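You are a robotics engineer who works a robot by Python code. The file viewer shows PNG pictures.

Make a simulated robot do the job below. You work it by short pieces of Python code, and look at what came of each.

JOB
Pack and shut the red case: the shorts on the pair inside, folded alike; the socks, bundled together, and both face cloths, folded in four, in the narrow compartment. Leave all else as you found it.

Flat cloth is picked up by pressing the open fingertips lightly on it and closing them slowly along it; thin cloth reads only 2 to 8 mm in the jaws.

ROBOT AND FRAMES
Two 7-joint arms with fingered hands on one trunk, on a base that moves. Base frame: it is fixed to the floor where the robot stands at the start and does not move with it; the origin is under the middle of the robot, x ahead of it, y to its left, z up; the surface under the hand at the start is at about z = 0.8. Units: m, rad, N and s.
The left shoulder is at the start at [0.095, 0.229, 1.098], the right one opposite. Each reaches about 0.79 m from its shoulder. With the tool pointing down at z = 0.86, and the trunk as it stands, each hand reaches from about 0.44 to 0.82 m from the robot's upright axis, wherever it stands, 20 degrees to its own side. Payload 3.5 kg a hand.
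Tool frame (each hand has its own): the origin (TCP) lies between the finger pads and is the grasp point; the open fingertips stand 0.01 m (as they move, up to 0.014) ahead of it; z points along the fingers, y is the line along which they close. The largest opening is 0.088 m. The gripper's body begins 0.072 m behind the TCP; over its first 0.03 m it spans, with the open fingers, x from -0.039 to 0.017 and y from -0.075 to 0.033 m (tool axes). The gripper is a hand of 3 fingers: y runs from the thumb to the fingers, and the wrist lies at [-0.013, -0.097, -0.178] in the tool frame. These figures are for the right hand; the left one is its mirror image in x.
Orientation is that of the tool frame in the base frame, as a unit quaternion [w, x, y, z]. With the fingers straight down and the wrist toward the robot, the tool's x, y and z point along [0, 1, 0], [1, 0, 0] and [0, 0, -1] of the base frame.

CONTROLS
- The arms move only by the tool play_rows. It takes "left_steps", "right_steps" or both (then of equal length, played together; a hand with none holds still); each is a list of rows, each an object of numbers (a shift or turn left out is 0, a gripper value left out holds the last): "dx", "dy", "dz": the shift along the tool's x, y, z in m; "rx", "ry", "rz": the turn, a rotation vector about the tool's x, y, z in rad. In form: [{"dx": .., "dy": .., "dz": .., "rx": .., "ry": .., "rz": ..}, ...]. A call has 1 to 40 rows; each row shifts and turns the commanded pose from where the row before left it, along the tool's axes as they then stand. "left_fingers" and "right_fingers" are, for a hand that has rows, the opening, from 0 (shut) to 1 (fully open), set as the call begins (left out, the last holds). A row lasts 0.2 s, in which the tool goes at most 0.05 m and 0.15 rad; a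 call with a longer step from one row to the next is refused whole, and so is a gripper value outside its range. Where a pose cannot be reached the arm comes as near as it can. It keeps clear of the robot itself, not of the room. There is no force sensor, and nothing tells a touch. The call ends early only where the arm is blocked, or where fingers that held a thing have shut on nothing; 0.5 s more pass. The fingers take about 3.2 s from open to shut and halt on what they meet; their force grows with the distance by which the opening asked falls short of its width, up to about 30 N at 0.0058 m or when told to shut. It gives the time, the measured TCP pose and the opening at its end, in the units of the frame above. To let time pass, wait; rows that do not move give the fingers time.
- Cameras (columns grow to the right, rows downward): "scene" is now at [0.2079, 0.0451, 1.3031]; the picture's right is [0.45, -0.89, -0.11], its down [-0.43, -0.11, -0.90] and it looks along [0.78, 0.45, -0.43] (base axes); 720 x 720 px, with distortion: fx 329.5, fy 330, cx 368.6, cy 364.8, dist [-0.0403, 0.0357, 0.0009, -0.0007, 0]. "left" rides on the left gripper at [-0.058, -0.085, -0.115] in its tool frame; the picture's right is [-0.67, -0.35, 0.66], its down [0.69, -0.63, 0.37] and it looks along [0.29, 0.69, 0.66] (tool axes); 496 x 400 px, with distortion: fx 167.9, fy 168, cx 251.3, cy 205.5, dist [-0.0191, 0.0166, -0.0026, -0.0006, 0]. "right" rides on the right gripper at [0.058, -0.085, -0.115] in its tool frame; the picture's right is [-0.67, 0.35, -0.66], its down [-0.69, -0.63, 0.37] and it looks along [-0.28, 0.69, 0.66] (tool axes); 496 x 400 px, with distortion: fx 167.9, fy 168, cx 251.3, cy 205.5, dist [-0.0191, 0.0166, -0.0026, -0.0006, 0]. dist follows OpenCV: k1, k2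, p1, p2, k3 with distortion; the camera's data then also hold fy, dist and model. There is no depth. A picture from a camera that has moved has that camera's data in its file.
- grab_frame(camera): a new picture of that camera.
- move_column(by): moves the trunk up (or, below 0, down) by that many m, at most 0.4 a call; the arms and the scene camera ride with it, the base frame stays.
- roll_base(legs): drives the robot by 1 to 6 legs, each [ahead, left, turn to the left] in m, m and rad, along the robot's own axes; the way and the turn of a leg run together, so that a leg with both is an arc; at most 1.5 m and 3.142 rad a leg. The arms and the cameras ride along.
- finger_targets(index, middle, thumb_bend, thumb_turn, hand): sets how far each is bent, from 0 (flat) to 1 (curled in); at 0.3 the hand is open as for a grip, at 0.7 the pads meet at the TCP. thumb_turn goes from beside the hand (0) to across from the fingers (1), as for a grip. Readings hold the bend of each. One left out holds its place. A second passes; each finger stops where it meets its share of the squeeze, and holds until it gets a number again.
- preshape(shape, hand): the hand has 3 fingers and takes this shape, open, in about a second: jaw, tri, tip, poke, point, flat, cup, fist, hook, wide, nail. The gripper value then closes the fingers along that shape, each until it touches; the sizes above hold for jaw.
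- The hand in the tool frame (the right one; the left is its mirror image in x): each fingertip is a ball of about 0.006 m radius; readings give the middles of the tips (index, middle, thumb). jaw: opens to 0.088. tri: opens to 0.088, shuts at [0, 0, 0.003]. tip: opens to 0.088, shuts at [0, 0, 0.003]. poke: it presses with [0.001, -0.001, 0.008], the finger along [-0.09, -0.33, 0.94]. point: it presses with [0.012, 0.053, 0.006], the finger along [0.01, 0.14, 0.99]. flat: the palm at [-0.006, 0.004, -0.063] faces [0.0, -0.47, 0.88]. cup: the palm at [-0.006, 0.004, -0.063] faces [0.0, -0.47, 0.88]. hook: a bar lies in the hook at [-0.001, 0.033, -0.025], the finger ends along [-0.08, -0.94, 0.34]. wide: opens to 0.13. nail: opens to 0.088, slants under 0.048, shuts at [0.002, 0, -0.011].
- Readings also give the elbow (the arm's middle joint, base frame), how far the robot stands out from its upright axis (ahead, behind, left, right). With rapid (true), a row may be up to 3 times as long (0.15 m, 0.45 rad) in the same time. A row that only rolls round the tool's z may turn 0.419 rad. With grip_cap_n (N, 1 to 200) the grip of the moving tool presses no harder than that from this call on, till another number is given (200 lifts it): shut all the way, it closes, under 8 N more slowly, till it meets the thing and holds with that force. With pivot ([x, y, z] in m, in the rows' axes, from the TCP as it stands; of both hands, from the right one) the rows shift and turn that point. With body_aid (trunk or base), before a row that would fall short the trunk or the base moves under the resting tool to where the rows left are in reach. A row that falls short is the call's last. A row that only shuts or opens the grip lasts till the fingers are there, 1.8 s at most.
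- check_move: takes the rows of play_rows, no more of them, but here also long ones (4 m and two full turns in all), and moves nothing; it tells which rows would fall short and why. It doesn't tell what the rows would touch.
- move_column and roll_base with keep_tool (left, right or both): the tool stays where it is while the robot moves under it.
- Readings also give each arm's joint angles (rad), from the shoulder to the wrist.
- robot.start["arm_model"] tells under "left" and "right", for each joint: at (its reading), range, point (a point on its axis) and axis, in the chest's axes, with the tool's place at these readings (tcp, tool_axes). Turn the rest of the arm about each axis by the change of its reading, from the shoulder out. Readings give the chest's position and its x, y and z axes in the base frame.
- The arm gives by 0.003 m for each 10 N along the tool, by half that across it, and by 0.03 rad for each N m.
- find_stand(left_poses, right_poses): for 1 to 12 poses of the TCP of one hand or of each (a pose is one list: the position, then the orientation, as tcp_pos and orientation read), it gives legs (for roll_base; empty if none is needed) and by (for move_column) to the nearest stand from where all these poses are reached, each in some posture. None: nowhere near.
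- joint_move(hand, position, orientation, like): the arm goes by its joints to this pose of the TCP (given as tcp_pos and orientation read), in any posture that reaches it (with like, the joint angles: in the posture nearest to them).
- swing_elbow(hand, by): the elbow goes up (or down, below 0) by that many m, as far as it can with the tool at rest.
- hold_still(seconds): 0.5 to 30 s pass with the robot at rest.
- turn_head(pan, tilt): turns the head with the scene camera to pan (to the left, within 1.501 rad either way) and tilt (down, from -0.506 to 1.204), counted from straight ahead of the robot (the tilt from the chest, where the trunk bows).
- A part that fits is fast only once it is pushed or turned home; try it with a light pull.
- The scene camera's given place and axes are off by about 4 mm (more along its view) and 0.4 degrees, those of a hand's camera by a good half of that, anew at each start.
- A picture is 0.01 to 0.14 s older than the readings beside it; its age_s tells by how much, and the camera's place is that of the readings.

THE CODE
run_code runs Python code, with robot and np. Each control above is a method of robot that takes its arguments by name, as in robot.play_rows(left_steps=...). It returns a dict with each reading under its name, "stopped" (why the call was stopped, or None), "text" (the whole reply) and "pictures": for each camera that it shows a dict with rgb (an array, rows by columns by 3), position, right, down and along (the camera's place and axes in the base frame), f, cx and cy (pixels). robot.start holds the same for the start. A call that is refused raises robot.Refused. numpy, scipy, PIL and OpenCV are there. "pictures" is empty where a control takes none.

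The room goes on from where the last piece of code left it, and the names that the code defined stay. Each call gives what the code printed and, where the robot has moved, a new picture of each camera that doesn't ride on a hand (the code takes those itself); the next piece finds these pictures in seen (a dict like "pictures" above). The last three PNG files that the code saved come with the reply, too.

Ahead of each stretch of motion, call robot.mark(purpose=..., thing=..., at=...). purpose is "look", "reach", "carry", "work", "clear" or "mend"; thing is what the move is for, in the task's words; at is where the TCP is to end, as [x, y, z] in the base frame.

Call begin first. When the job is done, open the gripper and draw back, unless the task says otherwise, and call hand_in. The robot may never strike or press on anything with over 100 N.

Request:
begin()

```text
The code runs in /workdir/runs/start0.
clock: 0.0
left_tcp_pos: [0.3097, 0.4682, 1.3122]
left_orientation: [-0.001, 0.707, 0.707, -0.001]
left_gripper_width: 0.0877
left_shape: jaw
left_bend: [0.3, 0.3, 0.3, 0.97]
left_fingertips: [[-0.0041, 0.0485, 0.0016], [0.009, 0.0504, 0.0032], [0.0001, -0.0498, 0.0005]]
left_joint angles: [2.833, 0.485, 1.311, 1.433, 0.134, 2.62, 0.586]
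left_elbow: [0.242, 0.225, 1.363]
right_tcp_pos: [0.4667, 0.0257, 1.2821]
right_orientation: [-0.001, 0.707, 0.707, -0.001]
right_gripper_width: 0.0877
right_shape: jaw
right_bend: [0.3, 0.3, 0.3, 0.97]
right_fingertips: [[0.0052, 0.0493, 0.0029], [-0.0094, 0.0503, 0.0036], [-0.0004, -0.0503, 0.0003]]
right_joint angles: [2.775, 0.686, -1.559, 1.225, -1.89, 2.002, -2.69]
right_elbow: [0.263, -0.2319, 1.35]
trunk travel left (down, up): [-0.154, 0.3]
robot x, y, heading: [0.0017, -0.0007, -0.005]
stands out: [0.53, 0.23, 0.54, 0.3]
chest position: [0.0444, 0.001, 1.0719]
chest axes: [[0.9712, -0.0002, -0.2382], [0.0, 1.0, -0.0009], [0.2382, 0.0009, 0.9712]]
head pan, tilt: [0.482, 0.234]
at 0 s; pictures: scene
```

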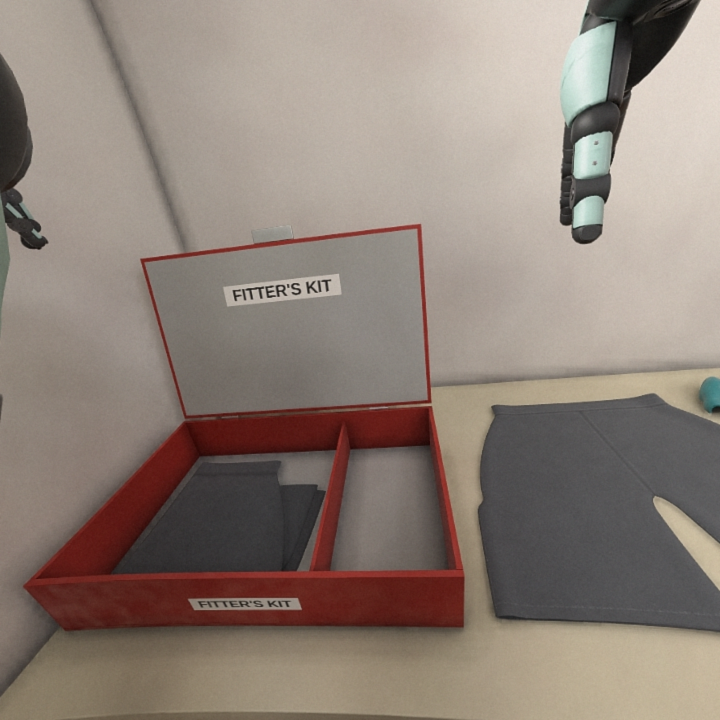

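```python
import numpy as np, cv2, json
from PIL import Image
s=robot.start
for k,v in s.items():
    if k not in('pictures','text'): print(k,v)
p=s['pictures']['scene']
print({k:v for k,v in p.items() if k!='rgb'})
for c in ['left','right']:
    r=robot.grab_frame(camera=c)
    print(r.keys())
    q=r['pictures'][c]
    print({k:v for k,v in q.items() if k!='rgb'})
    Image.fromarray(q['rgb']).resize((992,800)).save(f'{c}.png')
Image.fromarray(p['rgb']).resize((1440,1440),Image.LANCZOS).save('s0.png')
```

```text
stopped None
clock 0.0
left_tcp_pos [0.3097, 0.4682, 1.3122]
left_orientation [-0.001, 0.707, 0.707, -0.001]
left_gripper_width 0.0877
left_shape jaw
left_bend [0.3, 0.3, 0.3, 0.97]
left_fingertips [[-0.0041, 0.0485, 0.0016], [0.009, 0.0504, 0.0032], [0.0001, -0.0498, 0.0005]]
left_joint angles [2.833, 0.485, 1.311, 1.433, 0.134, 2.62, 0.586]
left_elbow [0.242, 0.225, 1.363]
right_tcp_pos [0.4667, 0.0257, 1.2821]
right_orientation [-0.001, 0.707, 0.707, -0.001]
right_gripper_width 0.0877
right_shape jaw
right_bend [0.3, 0.3, 0.3, 0.97]
right_fingertips [[0.0052, 0.0493, 0.0029], [-0.0094, 0.0503, 0.0036], [-0.0004, -0.0503, 0.0003]]
right_joint angles [2.775, 0.686, -1.559, 1.225, -1.89, 2.002, -2.69]
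right_elbow [0.263, -0.2319, 1.35]
trunk travel left (down, up) [-0.154, 0.3]
robot x, y, heading [0.0017, -0.0007, -0.005]
stands out [0.53, 0.23, 0.54, 0.3]
chest position [0.0444, 0.001, 1.0719]
chest axes [[0.9712, -0.0002, -0.2382], [0.0, 1.0, -0.0009], [0.2382, 0.0009, 0.9712]]
head pan, tilt [0.482, 0.234]
arm_model {'left': {'at': [2.83302, 0.48433, 1.31144, 1.43326, 0.13422, 2.61956, 0.58608], 'range': [[-1.15192, 2.96706], [-0.40143, 2.56563], [-2.56563, 2.56563], [0.03491, 2.51327], [-2.86234, 2.86234], [-2.86234, 2.86234], [-3.00197, 3.00197]], 'point': [[0.0364, 0.172, 0.0008], [0.0423, 0.2279, 0.038], [0.069, 0.2186, 0.1238], [0.1226, 0.224, 0.3296], [0.1089, 0.3008, 0.3855], [0.0592, 0.4779, 0.4481], [0.1018, 0.4781, 0.4134]], 'axis': [[0.0011, -0.9551, -0.2964], [-0.9537, -0.0902, 0.287], [-0.2955, 0.1025, -0.9498], [-0.9073, -0.3413, 0.2455], [0.2557, -0.9115, -0.3223], [-0.6894, -0.7222, -0.0565], [-0.7749, -0.0022, 0.632]], 'slides': [False, False, False, False, False, False, False], 'tcp': [0.1957, 0.4657, 0.2985], 'tool_axes': [[-0.0012, 1.0, 0.002], [0.9711, 0.0007, 0.2385], [0.2385, 0.0022, -0.9711]]}, 'right': {'at': [2.77525, 0.68661, -1.55875, 1.22522, -1.89019, 2.00172, -2.68938], 'range': [[-1.15192, 2.96706], [-0.40143, 2.56563], [-2.56563, 2.56563], [0.03491, 2.51327], [-2.86234, 2.86234], [-2.86234, 2.86234], [-3.00197, 3.00197]], 'point': [[0.0364, -0.174, 0.0004], [0.0435, -0.23, 0.0372], [0.0732, -0.2396, 0.122], [0.1461, -0.2332, 0.3218], [0.1746, -0.1638, 0.3815], [0.2189, 0.0103, 0.4558], [0.2615, 0.0104, 0.4211]], 'axis': [[-0.0007, -0.9556, 0.2946], [0.9347, -0.1054, -0.3394], [0.3289, -0.1055, 0.9385], [-0.9363, 0.0935, 0.3386], [0.2276, 0.8957, 0.3819], [0.1483, 0.78, -0.608], [0.7756, 0.0017, -0.6312]], 'slides': [False, False, False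, False, False, False, False], 'tcp': [0.3555, 0.0233, 0.3064], 'tool_axes': [[-0.001, 1.0, 0.0015], [0.9709, 0.0006, 0.2395], [0.2395, 0.0017, -0.9709]]}}
{'position': array([0.2079, 0.0451, 1.3031]), 'right': array([ 0.4503, -0.8861, -0.1096]), 'down': array([-0.4306, -0.108 , -0.8961]), 'along': array([ 0.7822,  0.4507, -0.4301]), 'f': 329.5, 'cx': 368.6, 'cy': 364.8, 'fy': 330.0, 'dist': array([-0.0403,  0.0357,  0.0009, -0.0007,  0.    ]), 'model': 'radial', 'age_s': 0.022}
dict_keys(['stopped', 'text', 'taken', 'pictures'])
{'position': array([0.2246, 0.4095, 1.4261]), 'right': array([-0.3501, -0.6699, -0.6547]), 'down': array([-0.6315,  0.685 , -0.3633]), 'along': array([ 0.6919,  0.2863, -0.6628]), 'f': 167.9, 'cx': 251.3, 'cy': 205.5, 'fy': 168.0, 'dist': array([-0.0191,  0.0166, -0.0026, -0.0006,  0.    ]), 'model': 'radial', 'age_s': 0.036}
dict_keys(['stopped', 'text', 'taken', 'pictures'])
{'position': array([0.3827, 0.0848, 1.3973]), 'right': array([ 0.3509, -0.6696,  0.6547]), 'down': array([-0.6295, -0.6863, -0.3644]), 'along': array([ 0.6932, -0.2843, -0.6623]), 'f': 167.9, 'cx': 251.3, 'cy': 205.5, 'fy': 168.0, 'dist': array([-0.0191,  0.0166, -0.0026, -0.0006,  0.    ]), 'model': 'radial', 'age_s': 0.035}
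at 0 s; pictures: left.png, right.png, s0.png
```

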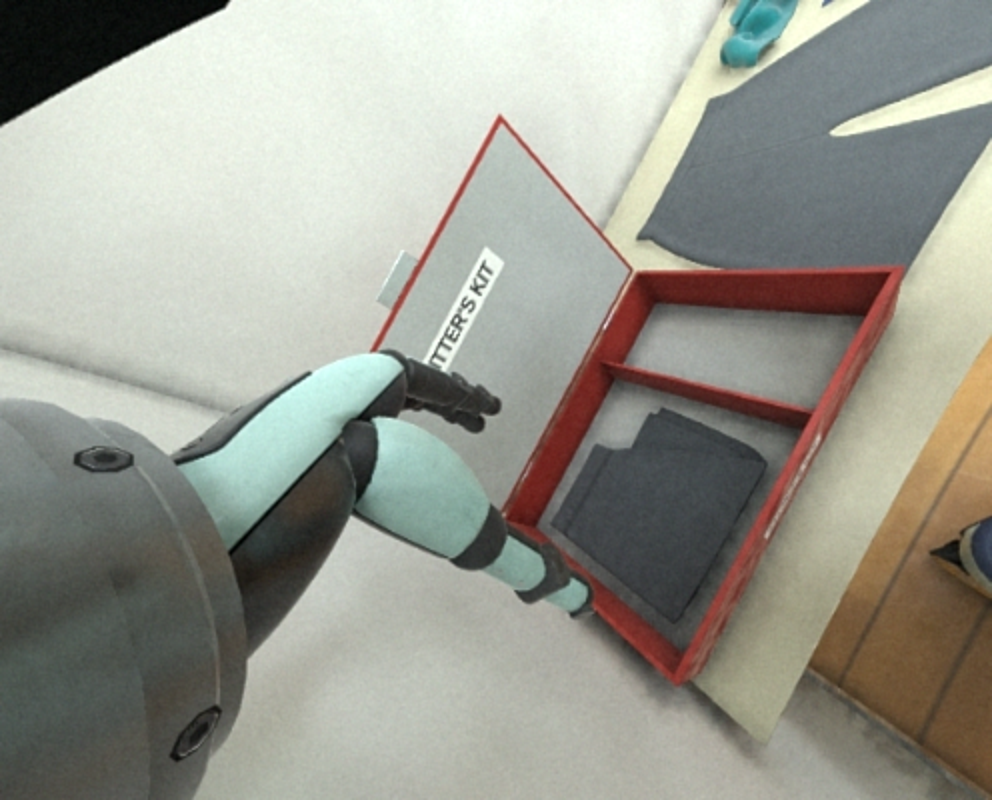

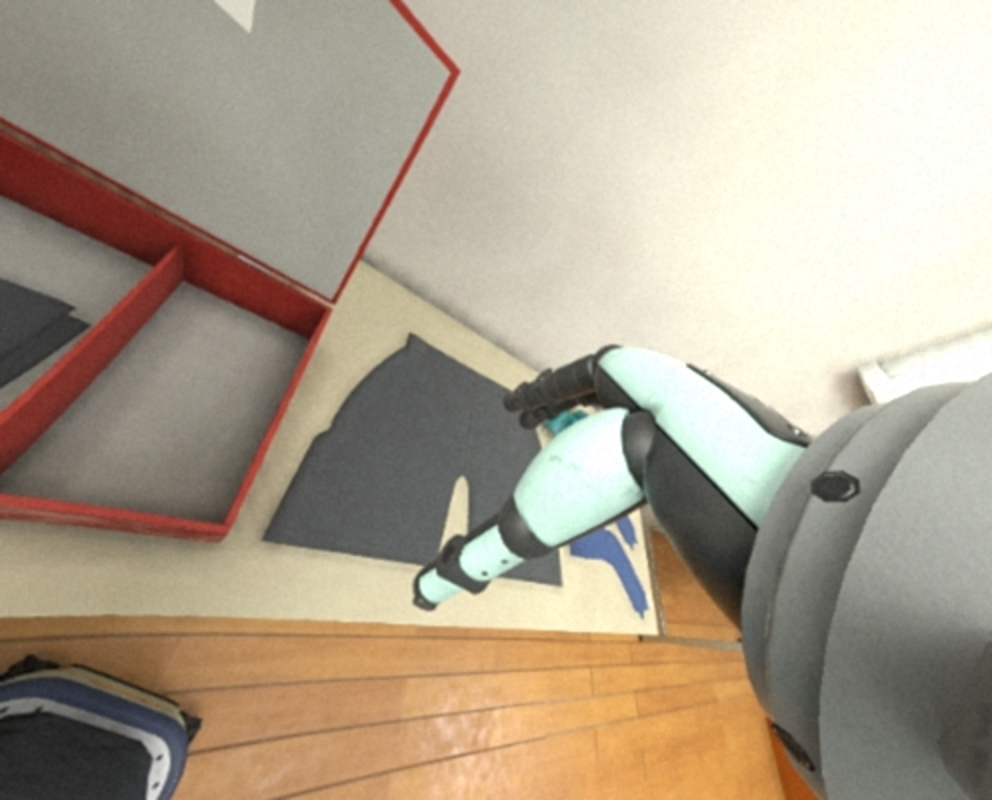

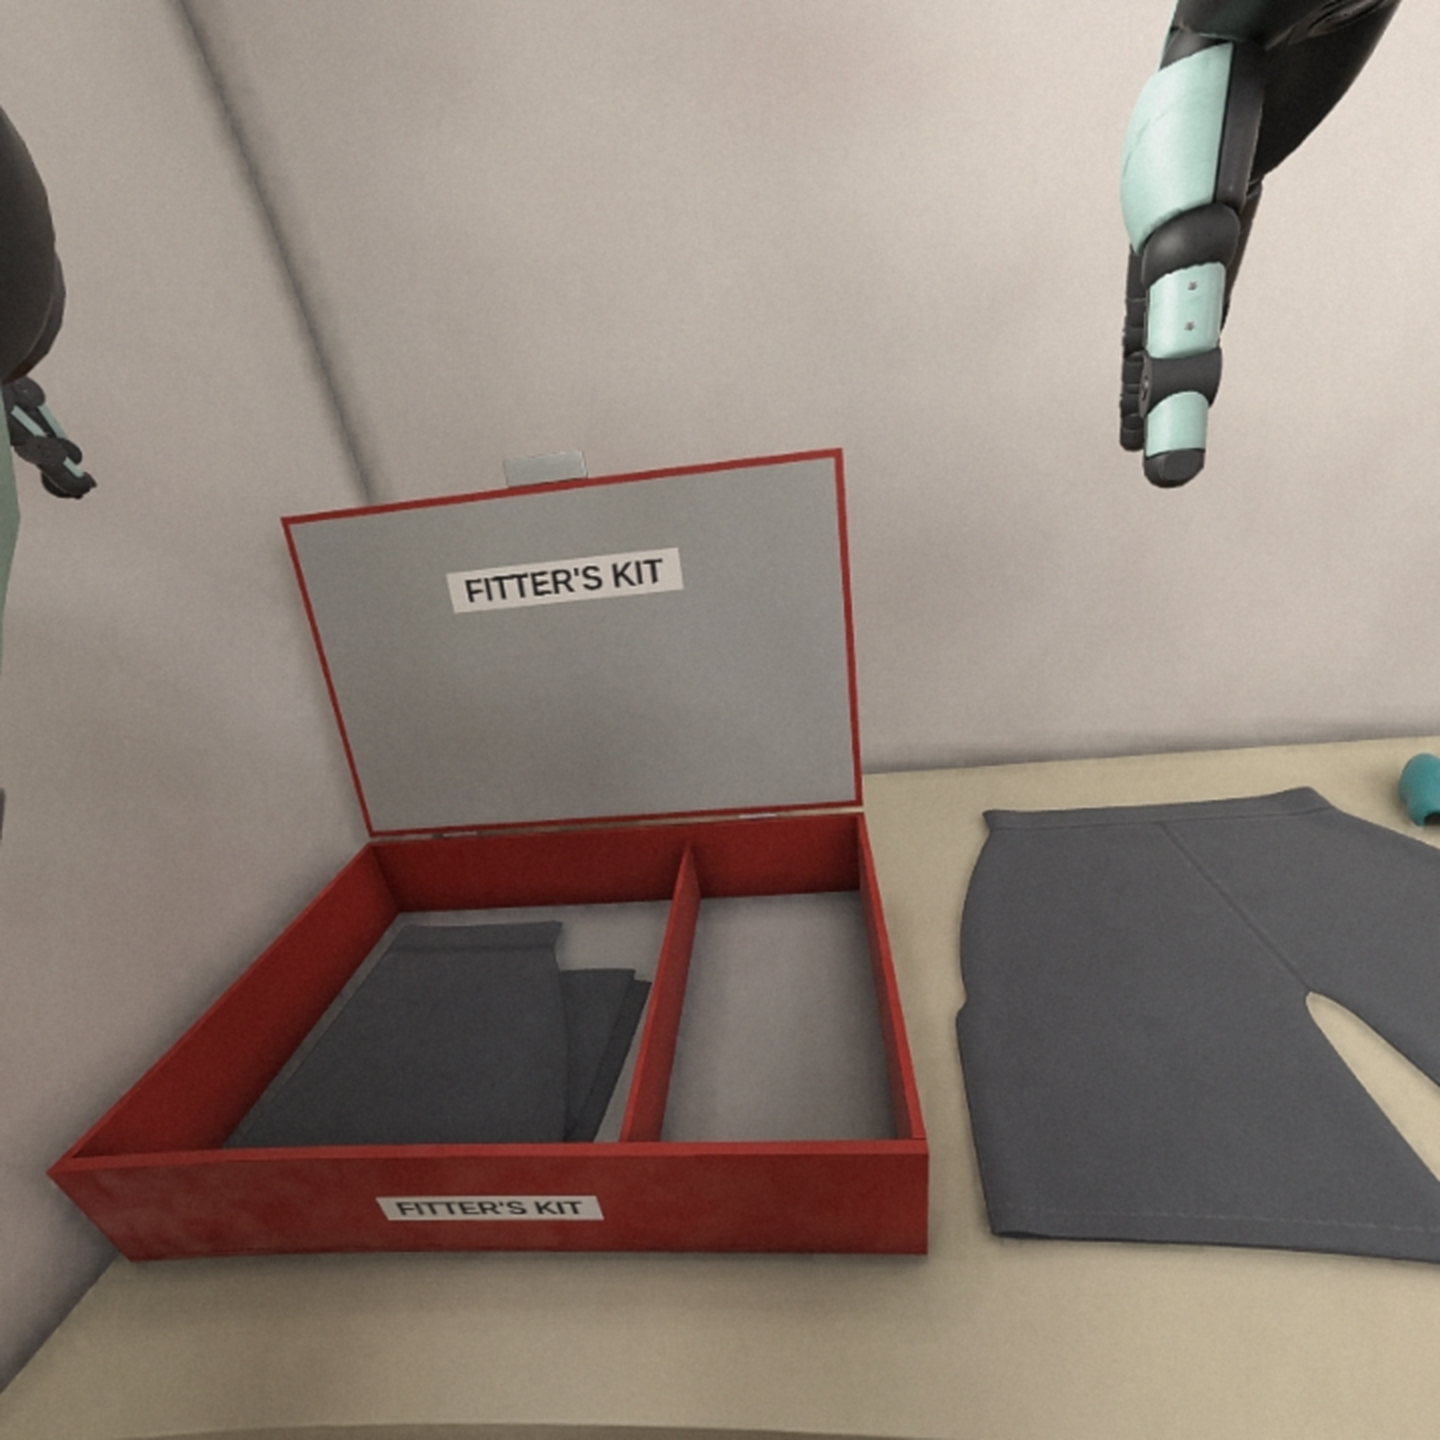

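```python
from scipy.spatial.transform import Rotation as R
def K(p): return np.array([[p['f'],0,p['cx']],[0,p.get('fy',p['f']),p['cy']],[0,0,1.]])
def Rc(p): return np.stack([p['right'],p['down'],p['along']],1)
def ray(p,u,v):
    n=cv2.undistortPointsIter(np.array([[[u,v]]],float),K(p),np.array(p['dist']),None,None,(3,50,1e-9))[0,0]
    d=Rc(p)@np.array([n[0],n[1],1]); return d/np.linalg.norm(d)
def onz(p,u,v,z):
    d=ray(p,u,v); o=np.array(p['position']); return o+d*(z-o[2])/d[2]
def proj(p,P):
    P=np.atleast_2d(np.array(P,float)); c=(P-p['position'])@Rc(p)
    x=c[:,0]/c[:,2];y=c[:,1]/c[:,2];r2=x*x+y*y;k1,k2,p1,p2,k3=p['dist']
    f=1+k1*r2+k2*r2*r2+k3*r2**3
    xd=x*f+2*p1*x*y+p2*(r2+2*x*x); yd=y*f+p1*(r2+2*y*y)+2*p2*x*y
    uv=np.stack([xd*p['f']+p['cx'],yd*p.get('fy',p['f'])+p['cy']],1)
    uv[c[:,2]<=0.01]=-1e4
    return uv
def tri(obs):
    A=np.zeros((3,3));b=np.zeros(3)
    L=[]
    for p,u,v in obs:
        d=ray(p,u,v);M=np.eye(3)-np.outer(d,d);A+=M;b+=M@p['position'];L.append((M,p['position']))
    X=np.linalg.solve(A,b)
    return X,[round(float(np.linalg.norm(M@(X-o))),4) for M,o in L]
def grab(c): return robot.grab_frame(camera=c)['pictures'][c]
def save(p,name,sc=2,crop=None):
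    im=Image.fromarray(p['rgb'])
    if crop: im=im.crop(crop)
    im.resize((int(im.width*sc),int(im.height*sc)),Image.LANCZOS).save(name)
np.set_printoptions(precision=4,suppress=True)
S0=s['pictures']['scene']; L0=grab('left'); R0=grab('right')
for nm,(u,v) in dict(tabfar1=(440,386),tabfar2=(719,368),tableft1=(0,697),tableft2=(60,630),tabnear1=(200,714),tabnear2=(400,714),caseFL=(65,630),caseFR=(463,626),shw1=(493,406),shw2=(655,394),shl=(499,617)).items():
    print(nm,onz(S0,u,v,0.8))
robot.mark(purpose='look',thing='socks and face cloths on the table',at=[0.467,0.026,1.282])
r=robot.turn_head(pan=-0.3,tilt=0.5)
print(r['text'])
S1=grab('scene'); save(S1,'s1.png')
```

```text
tabfar1 [1.0461 0.2922 0.8   ]
tabfar2 [ 1.3492 -0.4033  0.8   ]
tableft1 [0.1659 0.5992 0.8   ]
tableft2 [0.2227 0.6183 0.8   ]
tabnear1 [0.2485 0.3465 0.8   ]
tabnear2 [0.3425 0.1364 0.8   ]
caseFL [0.2254 0.611  0.8   ]
caseFR [0.451  0.0911 0.8   ]
shw1 [0.9824 0.1317 0.8   ]
shw2 [ 1.1543 -0.2355  0.8   ]
shl [0.4803 0.0507 0.8   ]
clock: 1.5
left_tcp_pos: [0.3093, 0.4685, 1.3124]
left_orientation: [-0.001, 0.707, 0.707, -0.001]
left_gripper_width: 0.0877
left_shape: jaw
left_bend: [0.3, 0.3, 0.3, 0.97]
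left_fingertips: [[-0.0041, 0.0485, 0.0016], [0.009, 0.0504, 0.0032], [0.0001, -0.0498, 0.0005]]
left_joint angles: [2.834, 0.487, 1.312, 1.431, 0.133, 2.62, 0.586]
left_elbow: [0.242, 0.226, 1.363]
right_tcp_pos: [0.4668, 0.0257, 1.2819]
right_orientation: [-0.001, 0.707, 0.707, -0.002]
right_gripper_width: 0.0877
right_shape: jaw
right_bend: [0.3, 0.3, 0.3, 0.97]
right_fingertips: [[0.0052, 0.0493, 0.0029], [-0.0094, 0.0503, 0.0036], [-0.0004, -0.0503, 0.0003]]
right_joint angles: [2.775, 0.686, -1.56, 1.223, -1.89, 2.002, -2.691]
right_elbow: [0.263, -0.2319, 1.35]
trunk travel left (down, up): [-0.154, 0.3]
robot x, y, heading: [0.0017, -0.0007, -0.005]
stands out: [0.53, 0.23, 0.54, 0.3]
chest position: [0.0444, 0.001, 1.0719]
chest axes: [[0.9712, -0.0002, -0.2382], [0.0, 1.0, -0.0009], [0.2382, 0.0009, 0.9712]]
head pan, tilt: [-0.302, 0.497]
at 2 s; pictures: scene, s1.png
```

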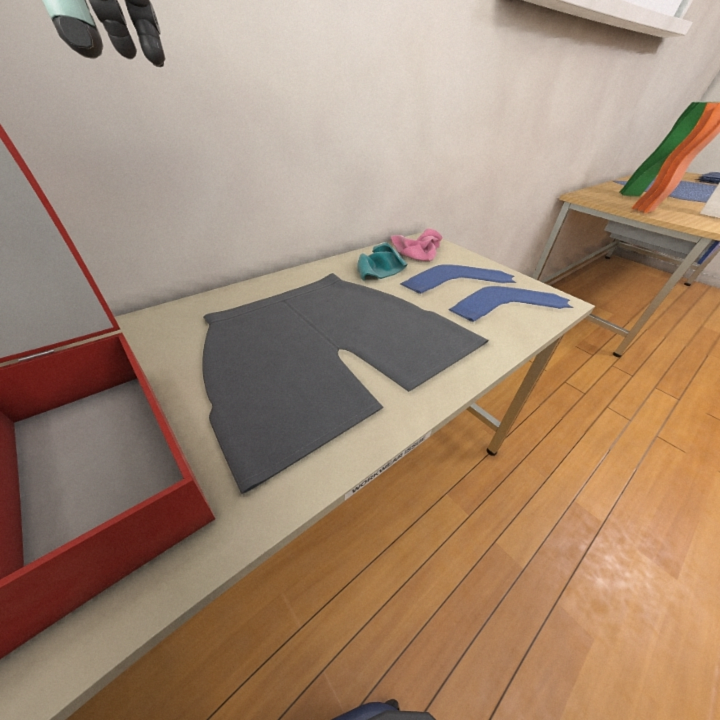

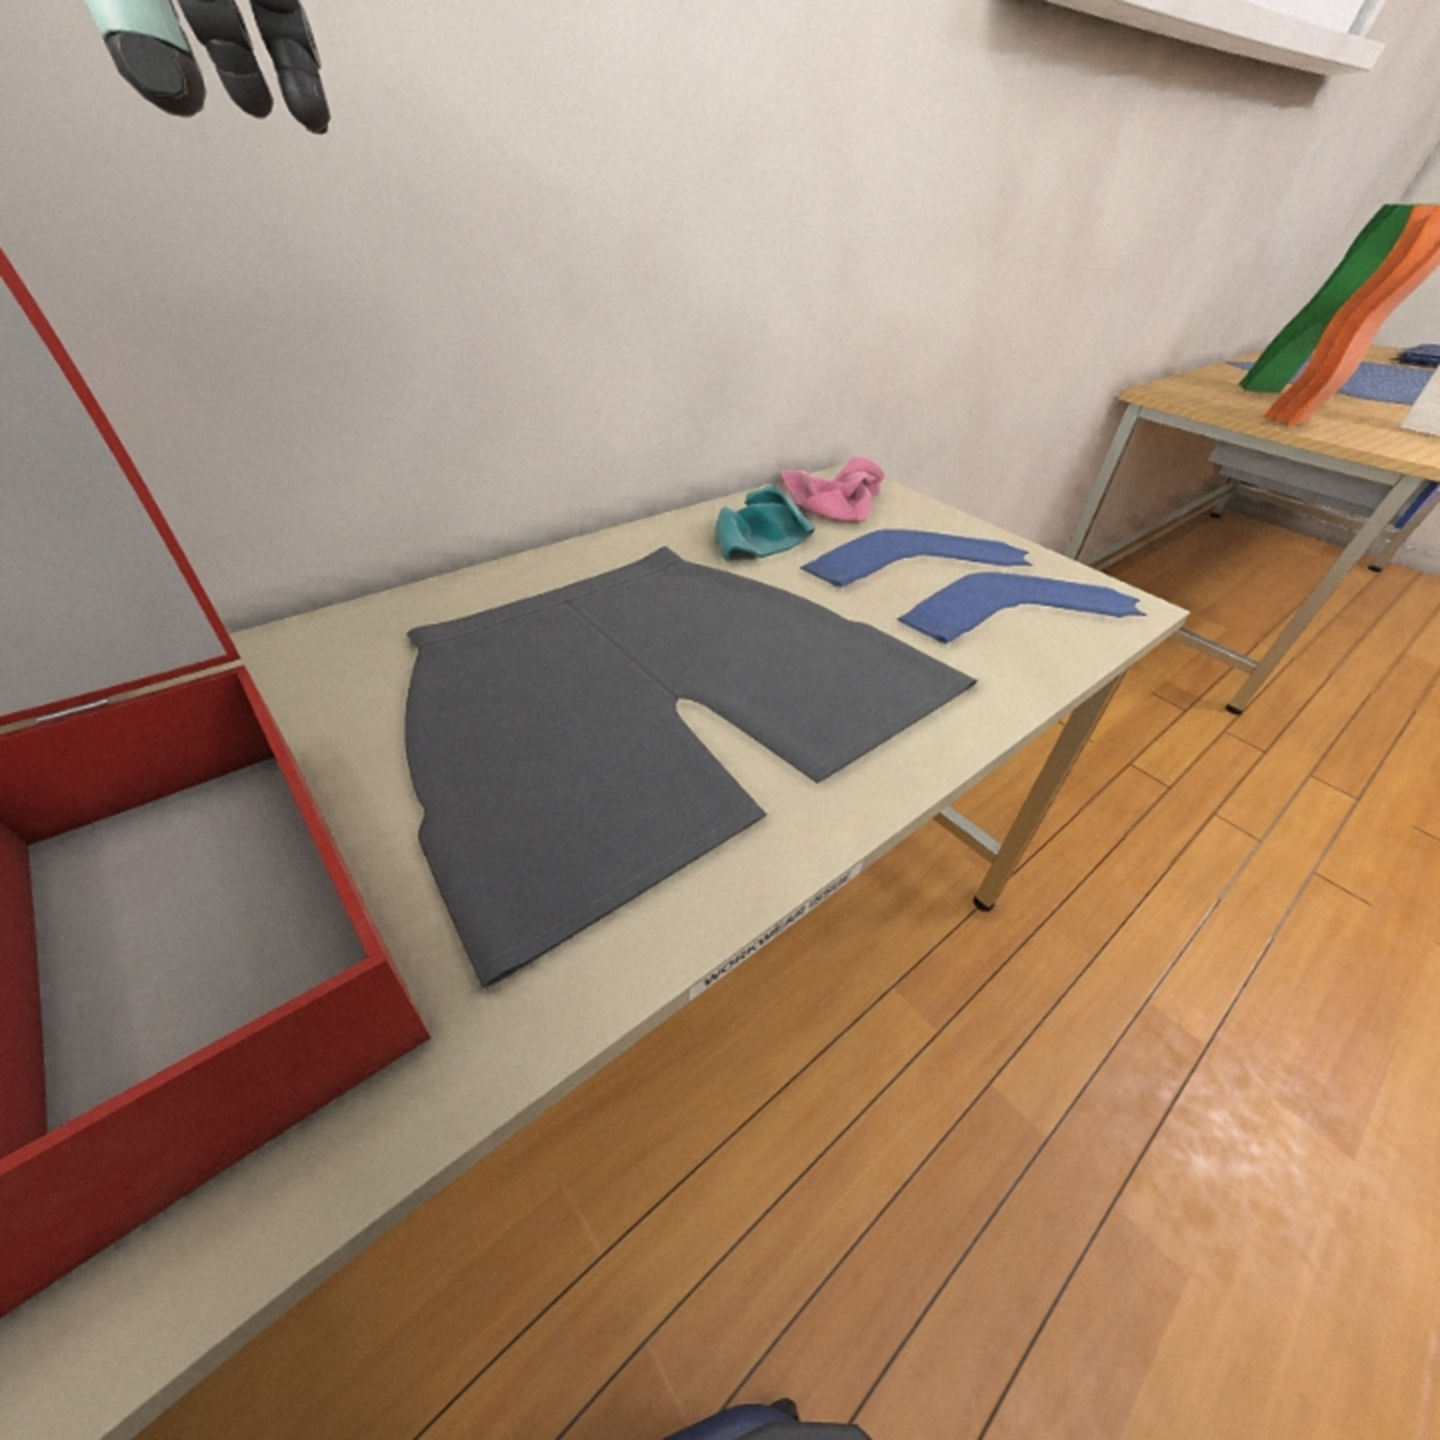

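```python
print('shorts near-left', tri([(S0,499,617),(S1,243,493),(R0,132,270)]))
print('shorts waist-left', tri([(S0,492,406),(S1,204,316),(R0,205.5,167),(L0,318.5,119)]))
print('crotch', tri([(S0,655,496),(S1,340,349),(R0,231,238),(L0,415,66.5)]))
print('case FR bottom', tri([(S0,463.5,626.5),(S1,214.5,518.5),(R0,110,270)]))
print('case FR top', tri([(S0,464,574),(S1,192.5,480),(R0,114,265),(L0,452,134)]))
print('case BR top', tri([(S0,432,407),(S1,122,334),(R0,165,154.5),(L0,318,135.5)]))
print('case FL top', tri([(S0,24,586),(L0,339,342)]))
print('lid TR', tri([(S0,421,224),(R0,229.5,35.5),(L0,250,57.5)]))
print('table NR', tri([(S1,594.5,305.5),(R0,328.5,317)]))
for nm,(u,v) in dict(NR=(594.5,305.5),near=(52,719),near2=(345,495),far=(117,316),far2=(380,243)).items(): print(nm,onz(S1,u,v,0.8))
print('NL',onz(L0,383,372,0.8))
```

```text
shorts near-left (array([0.4749, 0.0509, 0.8065]), [0.0016, 0.0014, 0.0004])
shorts waist-left (array([0.9534, 0.13  , 0.8143]), [0.0036, 0.0018, 0.0024, 0.0019])
crotch (array([ 0.7679, -0.1615,  0.8063]), [0.0029, 0.0026, 0.0015, 0.0035])
case FR bottom (array([0.4501, 0.091 , 0.7986]), [0.0012, 0.0009, 0.0007])
case FR top (array([0.4468, 0.091 , 0.9091]), [0.0034, 0.0013, 0.0021, 0.0043])
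case BR top (array([0.7708, 0.231 , 0.9084]), [0.003, 0.0024, 0.002, 0.0004])
case FL top (array([0.2225, 0.6057, 0.9089]), [0.0025, 0.0025])
lid TR (array([0.8313, 0.258 , 1.2639]), [0.0019, 0.0008, 0.0022])
table NR (array([ 0.7993, -0.9337,  0.819 ]), [0.0027, 0.0027])
NR [ 0.8262 -0.9774  0.8   ]
near [0.3024 0.2157 0.8   ]
near2 [ 0.4359 -0.0941  0.8   ]
far [1.0106 0.3312 0.8   ]
far2 [ 1.3669 -0.4582  0.8   ]
NL [0.1403 0.5895 0.8   ]
at 2 s; pictures: none, as the robot has not moved
```

```python
TH=0.4126
RT=R.from_euler('z',TH).as_matrix()
def W(P): return np.array(P,float)@RT.T   # table frame -> base
def T(P): return np.array(P,float)@RT     # base -> table frame
def ortho(p,name,X0,X1,Y0,Y1,z=0.803,res=0.001,grid=0.05,gain=1.0,pts=None,ret=False):
    xs=np.arange(X1,X0,-res); ys=np.arange(Y1,Y0,-res)
    YY,XX=np.meshgrid(ys,xs)
    P=W(np.stack([XX.ravel(),YY.ravel(),np.full(XX.size,z)],1))
    uv=proj(p,P).astype(np.float32)
    c=(P-p['position'])@Rc(p); bad=(np.hypot(c[:,0],c[:,1])>2.0*c[:,2]); uv[bad]=-1e4
    im=cv2.remap(p['rgb'],uv[:,0].reshape(XX.shape),uv[:,1].reshape(XX.shape),cv2.INTER_CUBIC)
    if gain!=1: im=np.clip(im.astype(float)*gain,0,255).astype(np.uint8)
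    raw=im.copy()
    if grid:
        ov=im.copy()
        for x in np.arange(np.ceil(X0/grid)*grid,X1,grid):
            v=int(round((X1-x)/res)); cv2.line(ov,(0,v),(im.shape[1],v),(255,255,0),1)
        for y in np.arange(np.ceil(Y0/grid)*grid,Y1,grid):
            u=int(round((Y1-y)/res)); cv2.line(ov,(u,0),(u,im.shape[0]),(255,255,0),1)
        im=cv2.addWeighted(ov,0.25,im,0.75,0)
        for x in np.arange(np.ceil(X0/grid)*grid,X1,grid):
            v=int(round((X1-x)/res)); cv2.putText(im,f'{x:.2f}',(2,v-2),0,0.4,(0,0,255),1)
        for y in np.arange(np.ceil(Y0/grid)*grid,Y1,grid):
            u=int(round((Y1-y)/res)); cv2.putText(im,f'{y:.2f}',(u-18,12),0,0.38,(0,0,255),1)
    if pts is not None:
        for q in pts: cv2.circle(im,(int(round((Y1-q[1])/res)),int(round((X1-q[0])/res))),4,(255,0,0),-1)
    if name: Image.fromarray(im).save(name)
    if ret: return raw
ortho(S1,'o1.png',0.3,1.15,-1.3,0.05,res=0.001)
ortho(L0,'o2.png',0.3,0.95,-0.2,0.55,z=0.82,res=0.0007,gain=1.5)
ortho(S0,'o3.png',0.3,0.95,-0.2,0.55,z=0.82,res=0.0007,gain=1.8)
for P in [[0.4468,0.091,0.909],[0.7708,0.231,0.908],[0.2225,0.6057,0.909],[0.8313,0.258,1.264]]: print(T(P))
```

```text
[ 0.4458 -0.0958  0.909 ]
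[ 0.7987 -0.0975  0.908 ]
[0.4467 0.4656 0.909 ]
[ 0.865 -0.097  1.264]
at 2 s; pictures: o1.png, o2.png, o3.png
```

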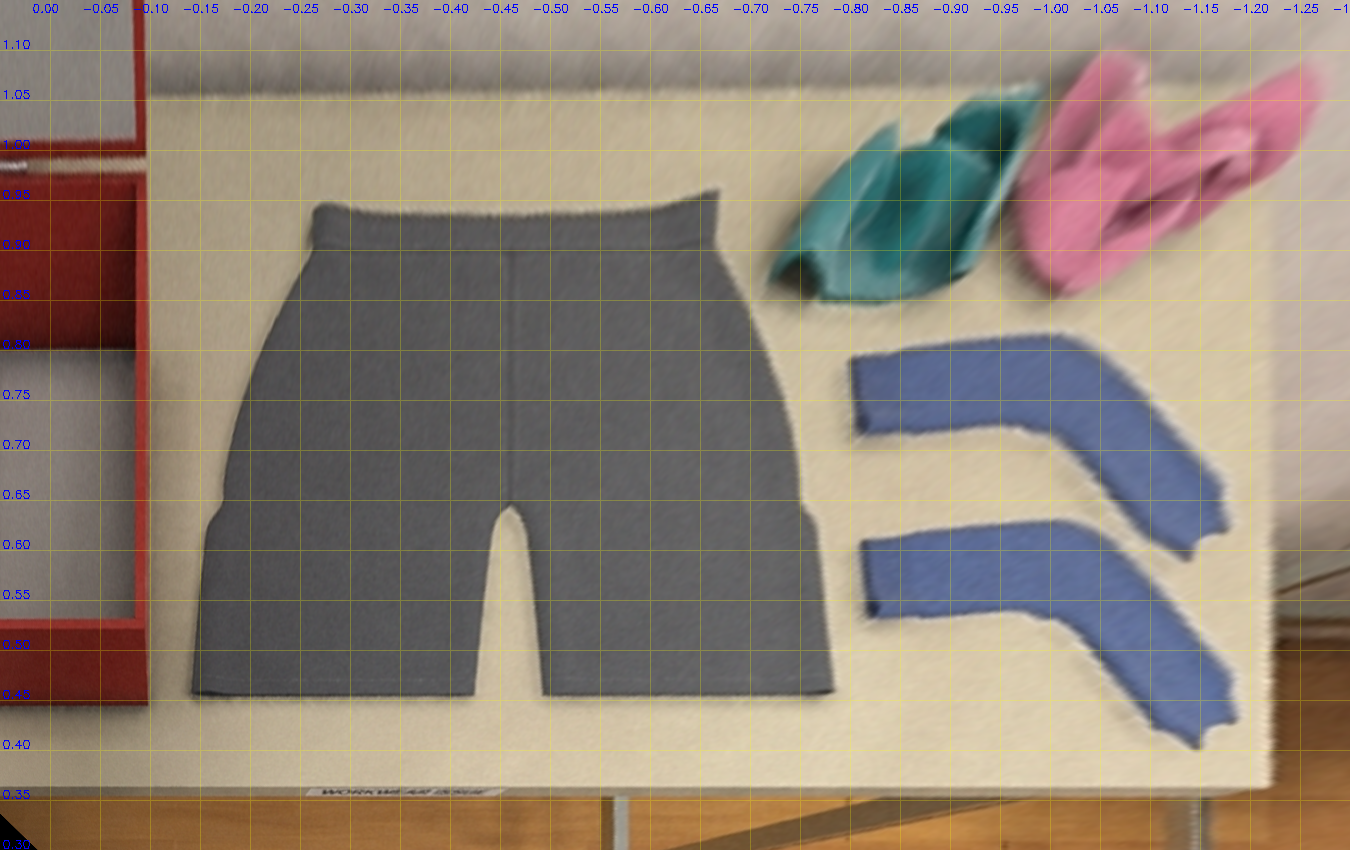

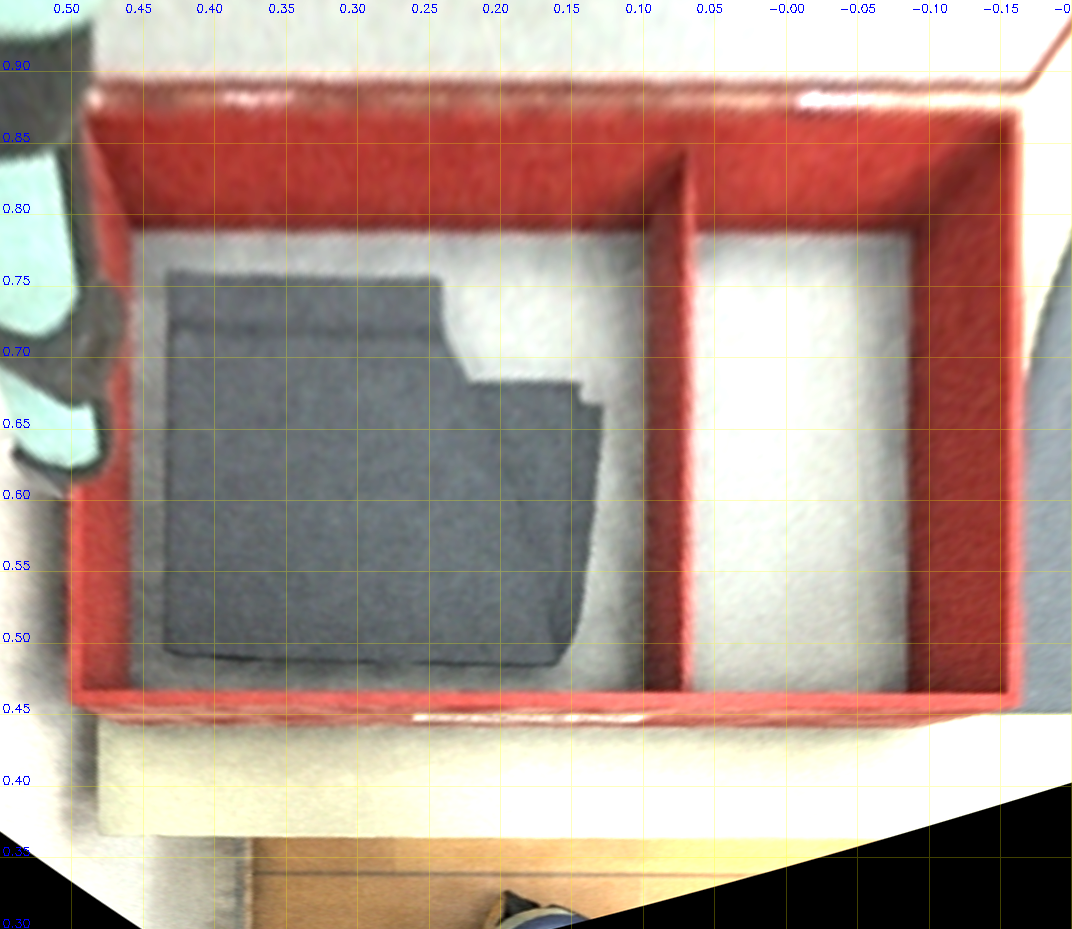

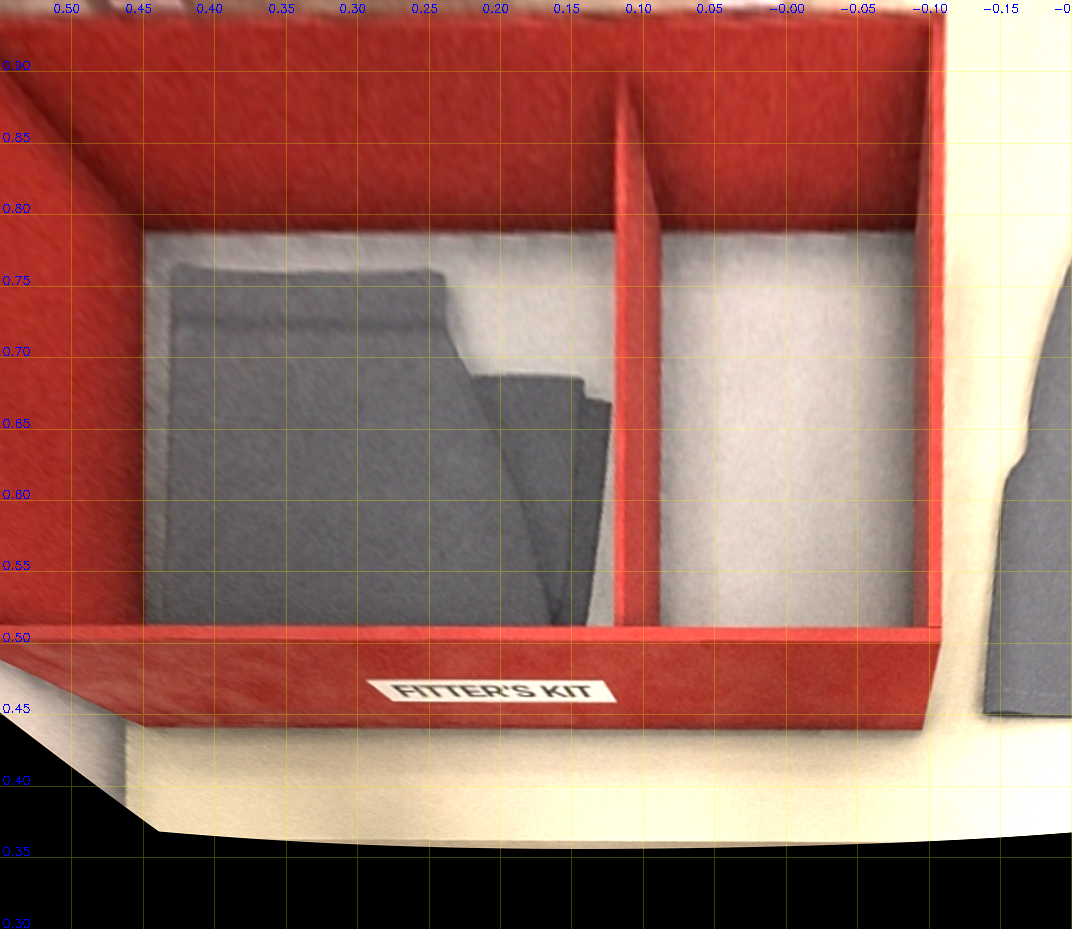

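```python
def onX(p,u,v,X):
    d=T(ray(p,u,v));o=T(p['position']);return o+d*(X-o[0])/d[0]
def onY(p,u,v,Y):
    d=T(ray(p,u,v));o=T(p['position']);return o+d*(Y-o[1])/d[1]
for X in (1.06,1.08,1.1,1.15):
    print(X,onX(S0,92,0,X),onX(S0,186,248,X),onX(L0,0,173,X),onX(L0,105,205,X))
print('floor/wall left',T(onz(L0,404,331,0.0)),T(onz(L0,495,385,0.0)))
print('base tip',tri([(S1,392,700),(R0,100,361)]))
print('base tip2',tri([(L0,465,275),(R0,12,329)]))
X,e=tri([(S0,345,423),(R0,90,123.5),(L0,301,181.5)]);print('divider back top',T(X),e)
X,e=tri([(S0,199,456.5),(L0,268.5,260)]);print('floor BL',T(X),e)
X,e=tri([(S0,429,445),(R0,155,168.5),(L0,327,152)]);print('floor BR',T(X),e)
X,e=tri([(S0,280,461),(L0,297,222.5)]);print('sample waist R',T(X),e)
X,e=tri([(S0,317,484.5),(L0,330.5,203.5),(R0,38,154)]);print('sample hem',T(X),e)
X,e=tri([(S0,292,226),(L0,202,125)]);print('latch tip R',T(X),e)
X,e=tri([(S0,252,230),(L0,188.5,150)]);print('latch tip L',T(X),e)
print(onX(S0,141,259,0.865))
save(S1,'a.png',5,(330,200,600,350))
save(S0,'b.png',5,(220,200,440,320))
save(L0,'c.png',6,(250,170,420,340))
```

```text
1.06 [1.06   0.4882 1.6984] [1.06   0.4814 1.2633] [1.06   0.497  1.5711] [1.06   0.5022 1.3769]
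1.08 [1.08   0.5006 1.7077] [1.08   0.4937 1.2624] [1.08   0.5031 1.5753] [1.08   0.5085 1.3755]
1.1 [1.1    0.5131 1.717 ] [1.1    0.506  1.2614] [1.1    0.5093 1.5796] [1.1    0.5148 1.3741]
1.15 [1.15   0.5442 1.7402] [1.15   0.5368 1.2591] [1.15   0.5246 1.5901] [1.15   0.5305 1.3705]
floor/wall left [0.3555 0.4853 0.    ] [0.106  0.4542 0.    ]
base tip (array([ 0.2196, -0.1801,  0.0958]), [0.0023, 0.0023])
base tip2 (array([0.217 , 0.1867, 0.0928]), [0.0007, 0.0007])
divider back top [0.7908 0.0921 0.8842] [0.0047, 0.0006, 0.005]
floor BL [0.7843 0.4447 0.8242] [0.0033, 0.0033]
floor BR [ 0.7965 -0.0892  0.8108] [0.0015, 0.0023, 0.0036]
sample waist R [0.7606 0.2453 0.8145] [0.0029, 0.0029]
sample hem [0.6638 0.1333 0.8409] [0.001, 0.0074, 0.0073]
latch tip R [0.8721 0.1446 1.2874] [0.0007, 0.0007]
latch tip L [0.8714 0.224  1.2882] [0.0017, 0.0017]
[0.865  0.4623 1.262 ]
at 2 s; pictures: a.png, b.png, c.png
```

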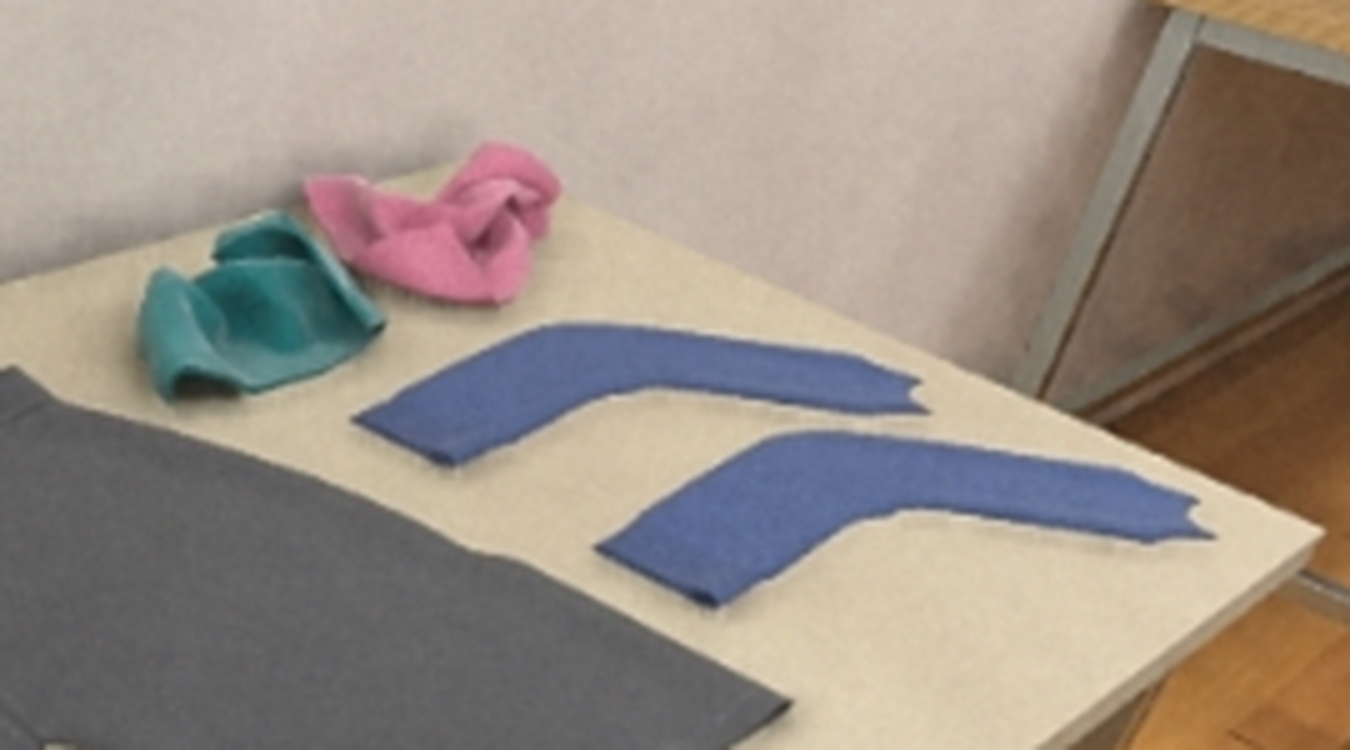

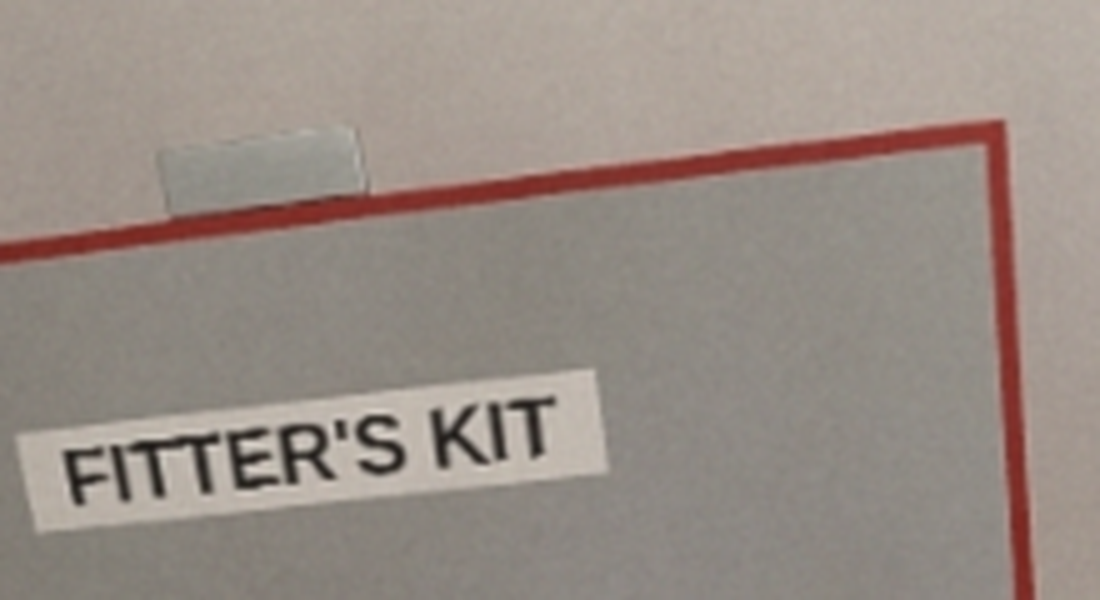

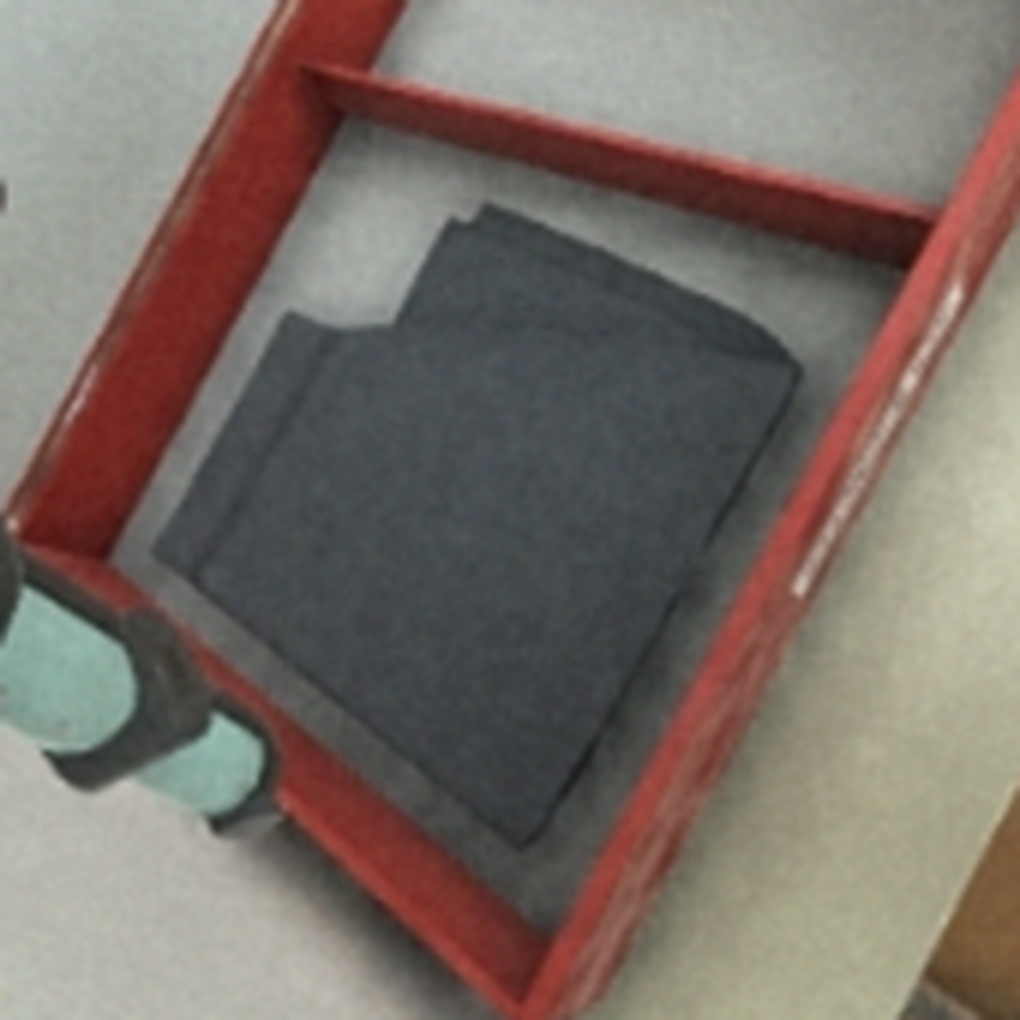

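```python
def Qm(Rm):
    q=R.from_matrix(Rm).as_quat(); return [float(q[3]),float(q[0]),float(q[1]),float(q[2])]
def Mq(q): return R.from_quat([q[1],q[2],q[3],q[0]]).as_matrix()
D0=np.array([[0,1,0],[1,0,0],[0,0,-1.]]).T
def ori(yaw=0,pitch=0,roll=0):
    # table frame; yaw: heading of tool y (deg, left +); pitch>0: fingers lean toward tool y; roll>0: fingers lean toward tool x
    return R.from_euler('z',yaw,degrees=True).as_matrix()@D0@R.from_euler('x',-pitch,degrees=True).as_matrix()@R.from_euler('y',roll,degrees=True).as_matrix()
def pose(P,O): return list(map(float,W(P)))+Qm(RT@O)
for X in (0.9,1.0):
    r=robot.find_stand(left_poses=[pose([X,-0.28,0.81],ori(0))],right_poses=[pose([0.52,-0.17,0.81],ori(70))]);print(r['text'])
r=robot.find_stand(left_poses=[pose([0.9,-0.28,0.81],ori(0)),pose([0.9,-0.645,0.81],ori(-20))],right_poses=[pose([0.52,-0.17,0.81],ori(70)),pose([0.52,-0.76,0.81],ori(30))]);print(r['text'])
r=robot.find_stand(right_poses=[pose([0.9,-0.28,0.81],ori(20)),pose([0.9,-0.645,0.81],ori(0))],left_poses=[pose([0.52,-0.17,0.81],ori(-30)),pose([0.52,-0.76,0.81],ori(-70))]);print(r['text'])
robot.mark(purpose='look',thing='room between trunk and table edge',at=[0.467,0.026,1.282])
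ST=robot.turn_head(pan=0.0,tilt=1.1)
S2=grab('scene');print(S2['position'],S2['along'])
```

```text
legs: [[0.3, -0.075, 0.0]]
by: 0.0
legs: [[0.3, -0.075, 0.0], [0.0, 0.0, -0.262]]
by: 0.0
legs: None
by: None
legs: None
by: None
[0.1712 0.0011 1.2369] [ 0.2307 -0.001  -0.973 ]
at 3 s; pictures: scene
```

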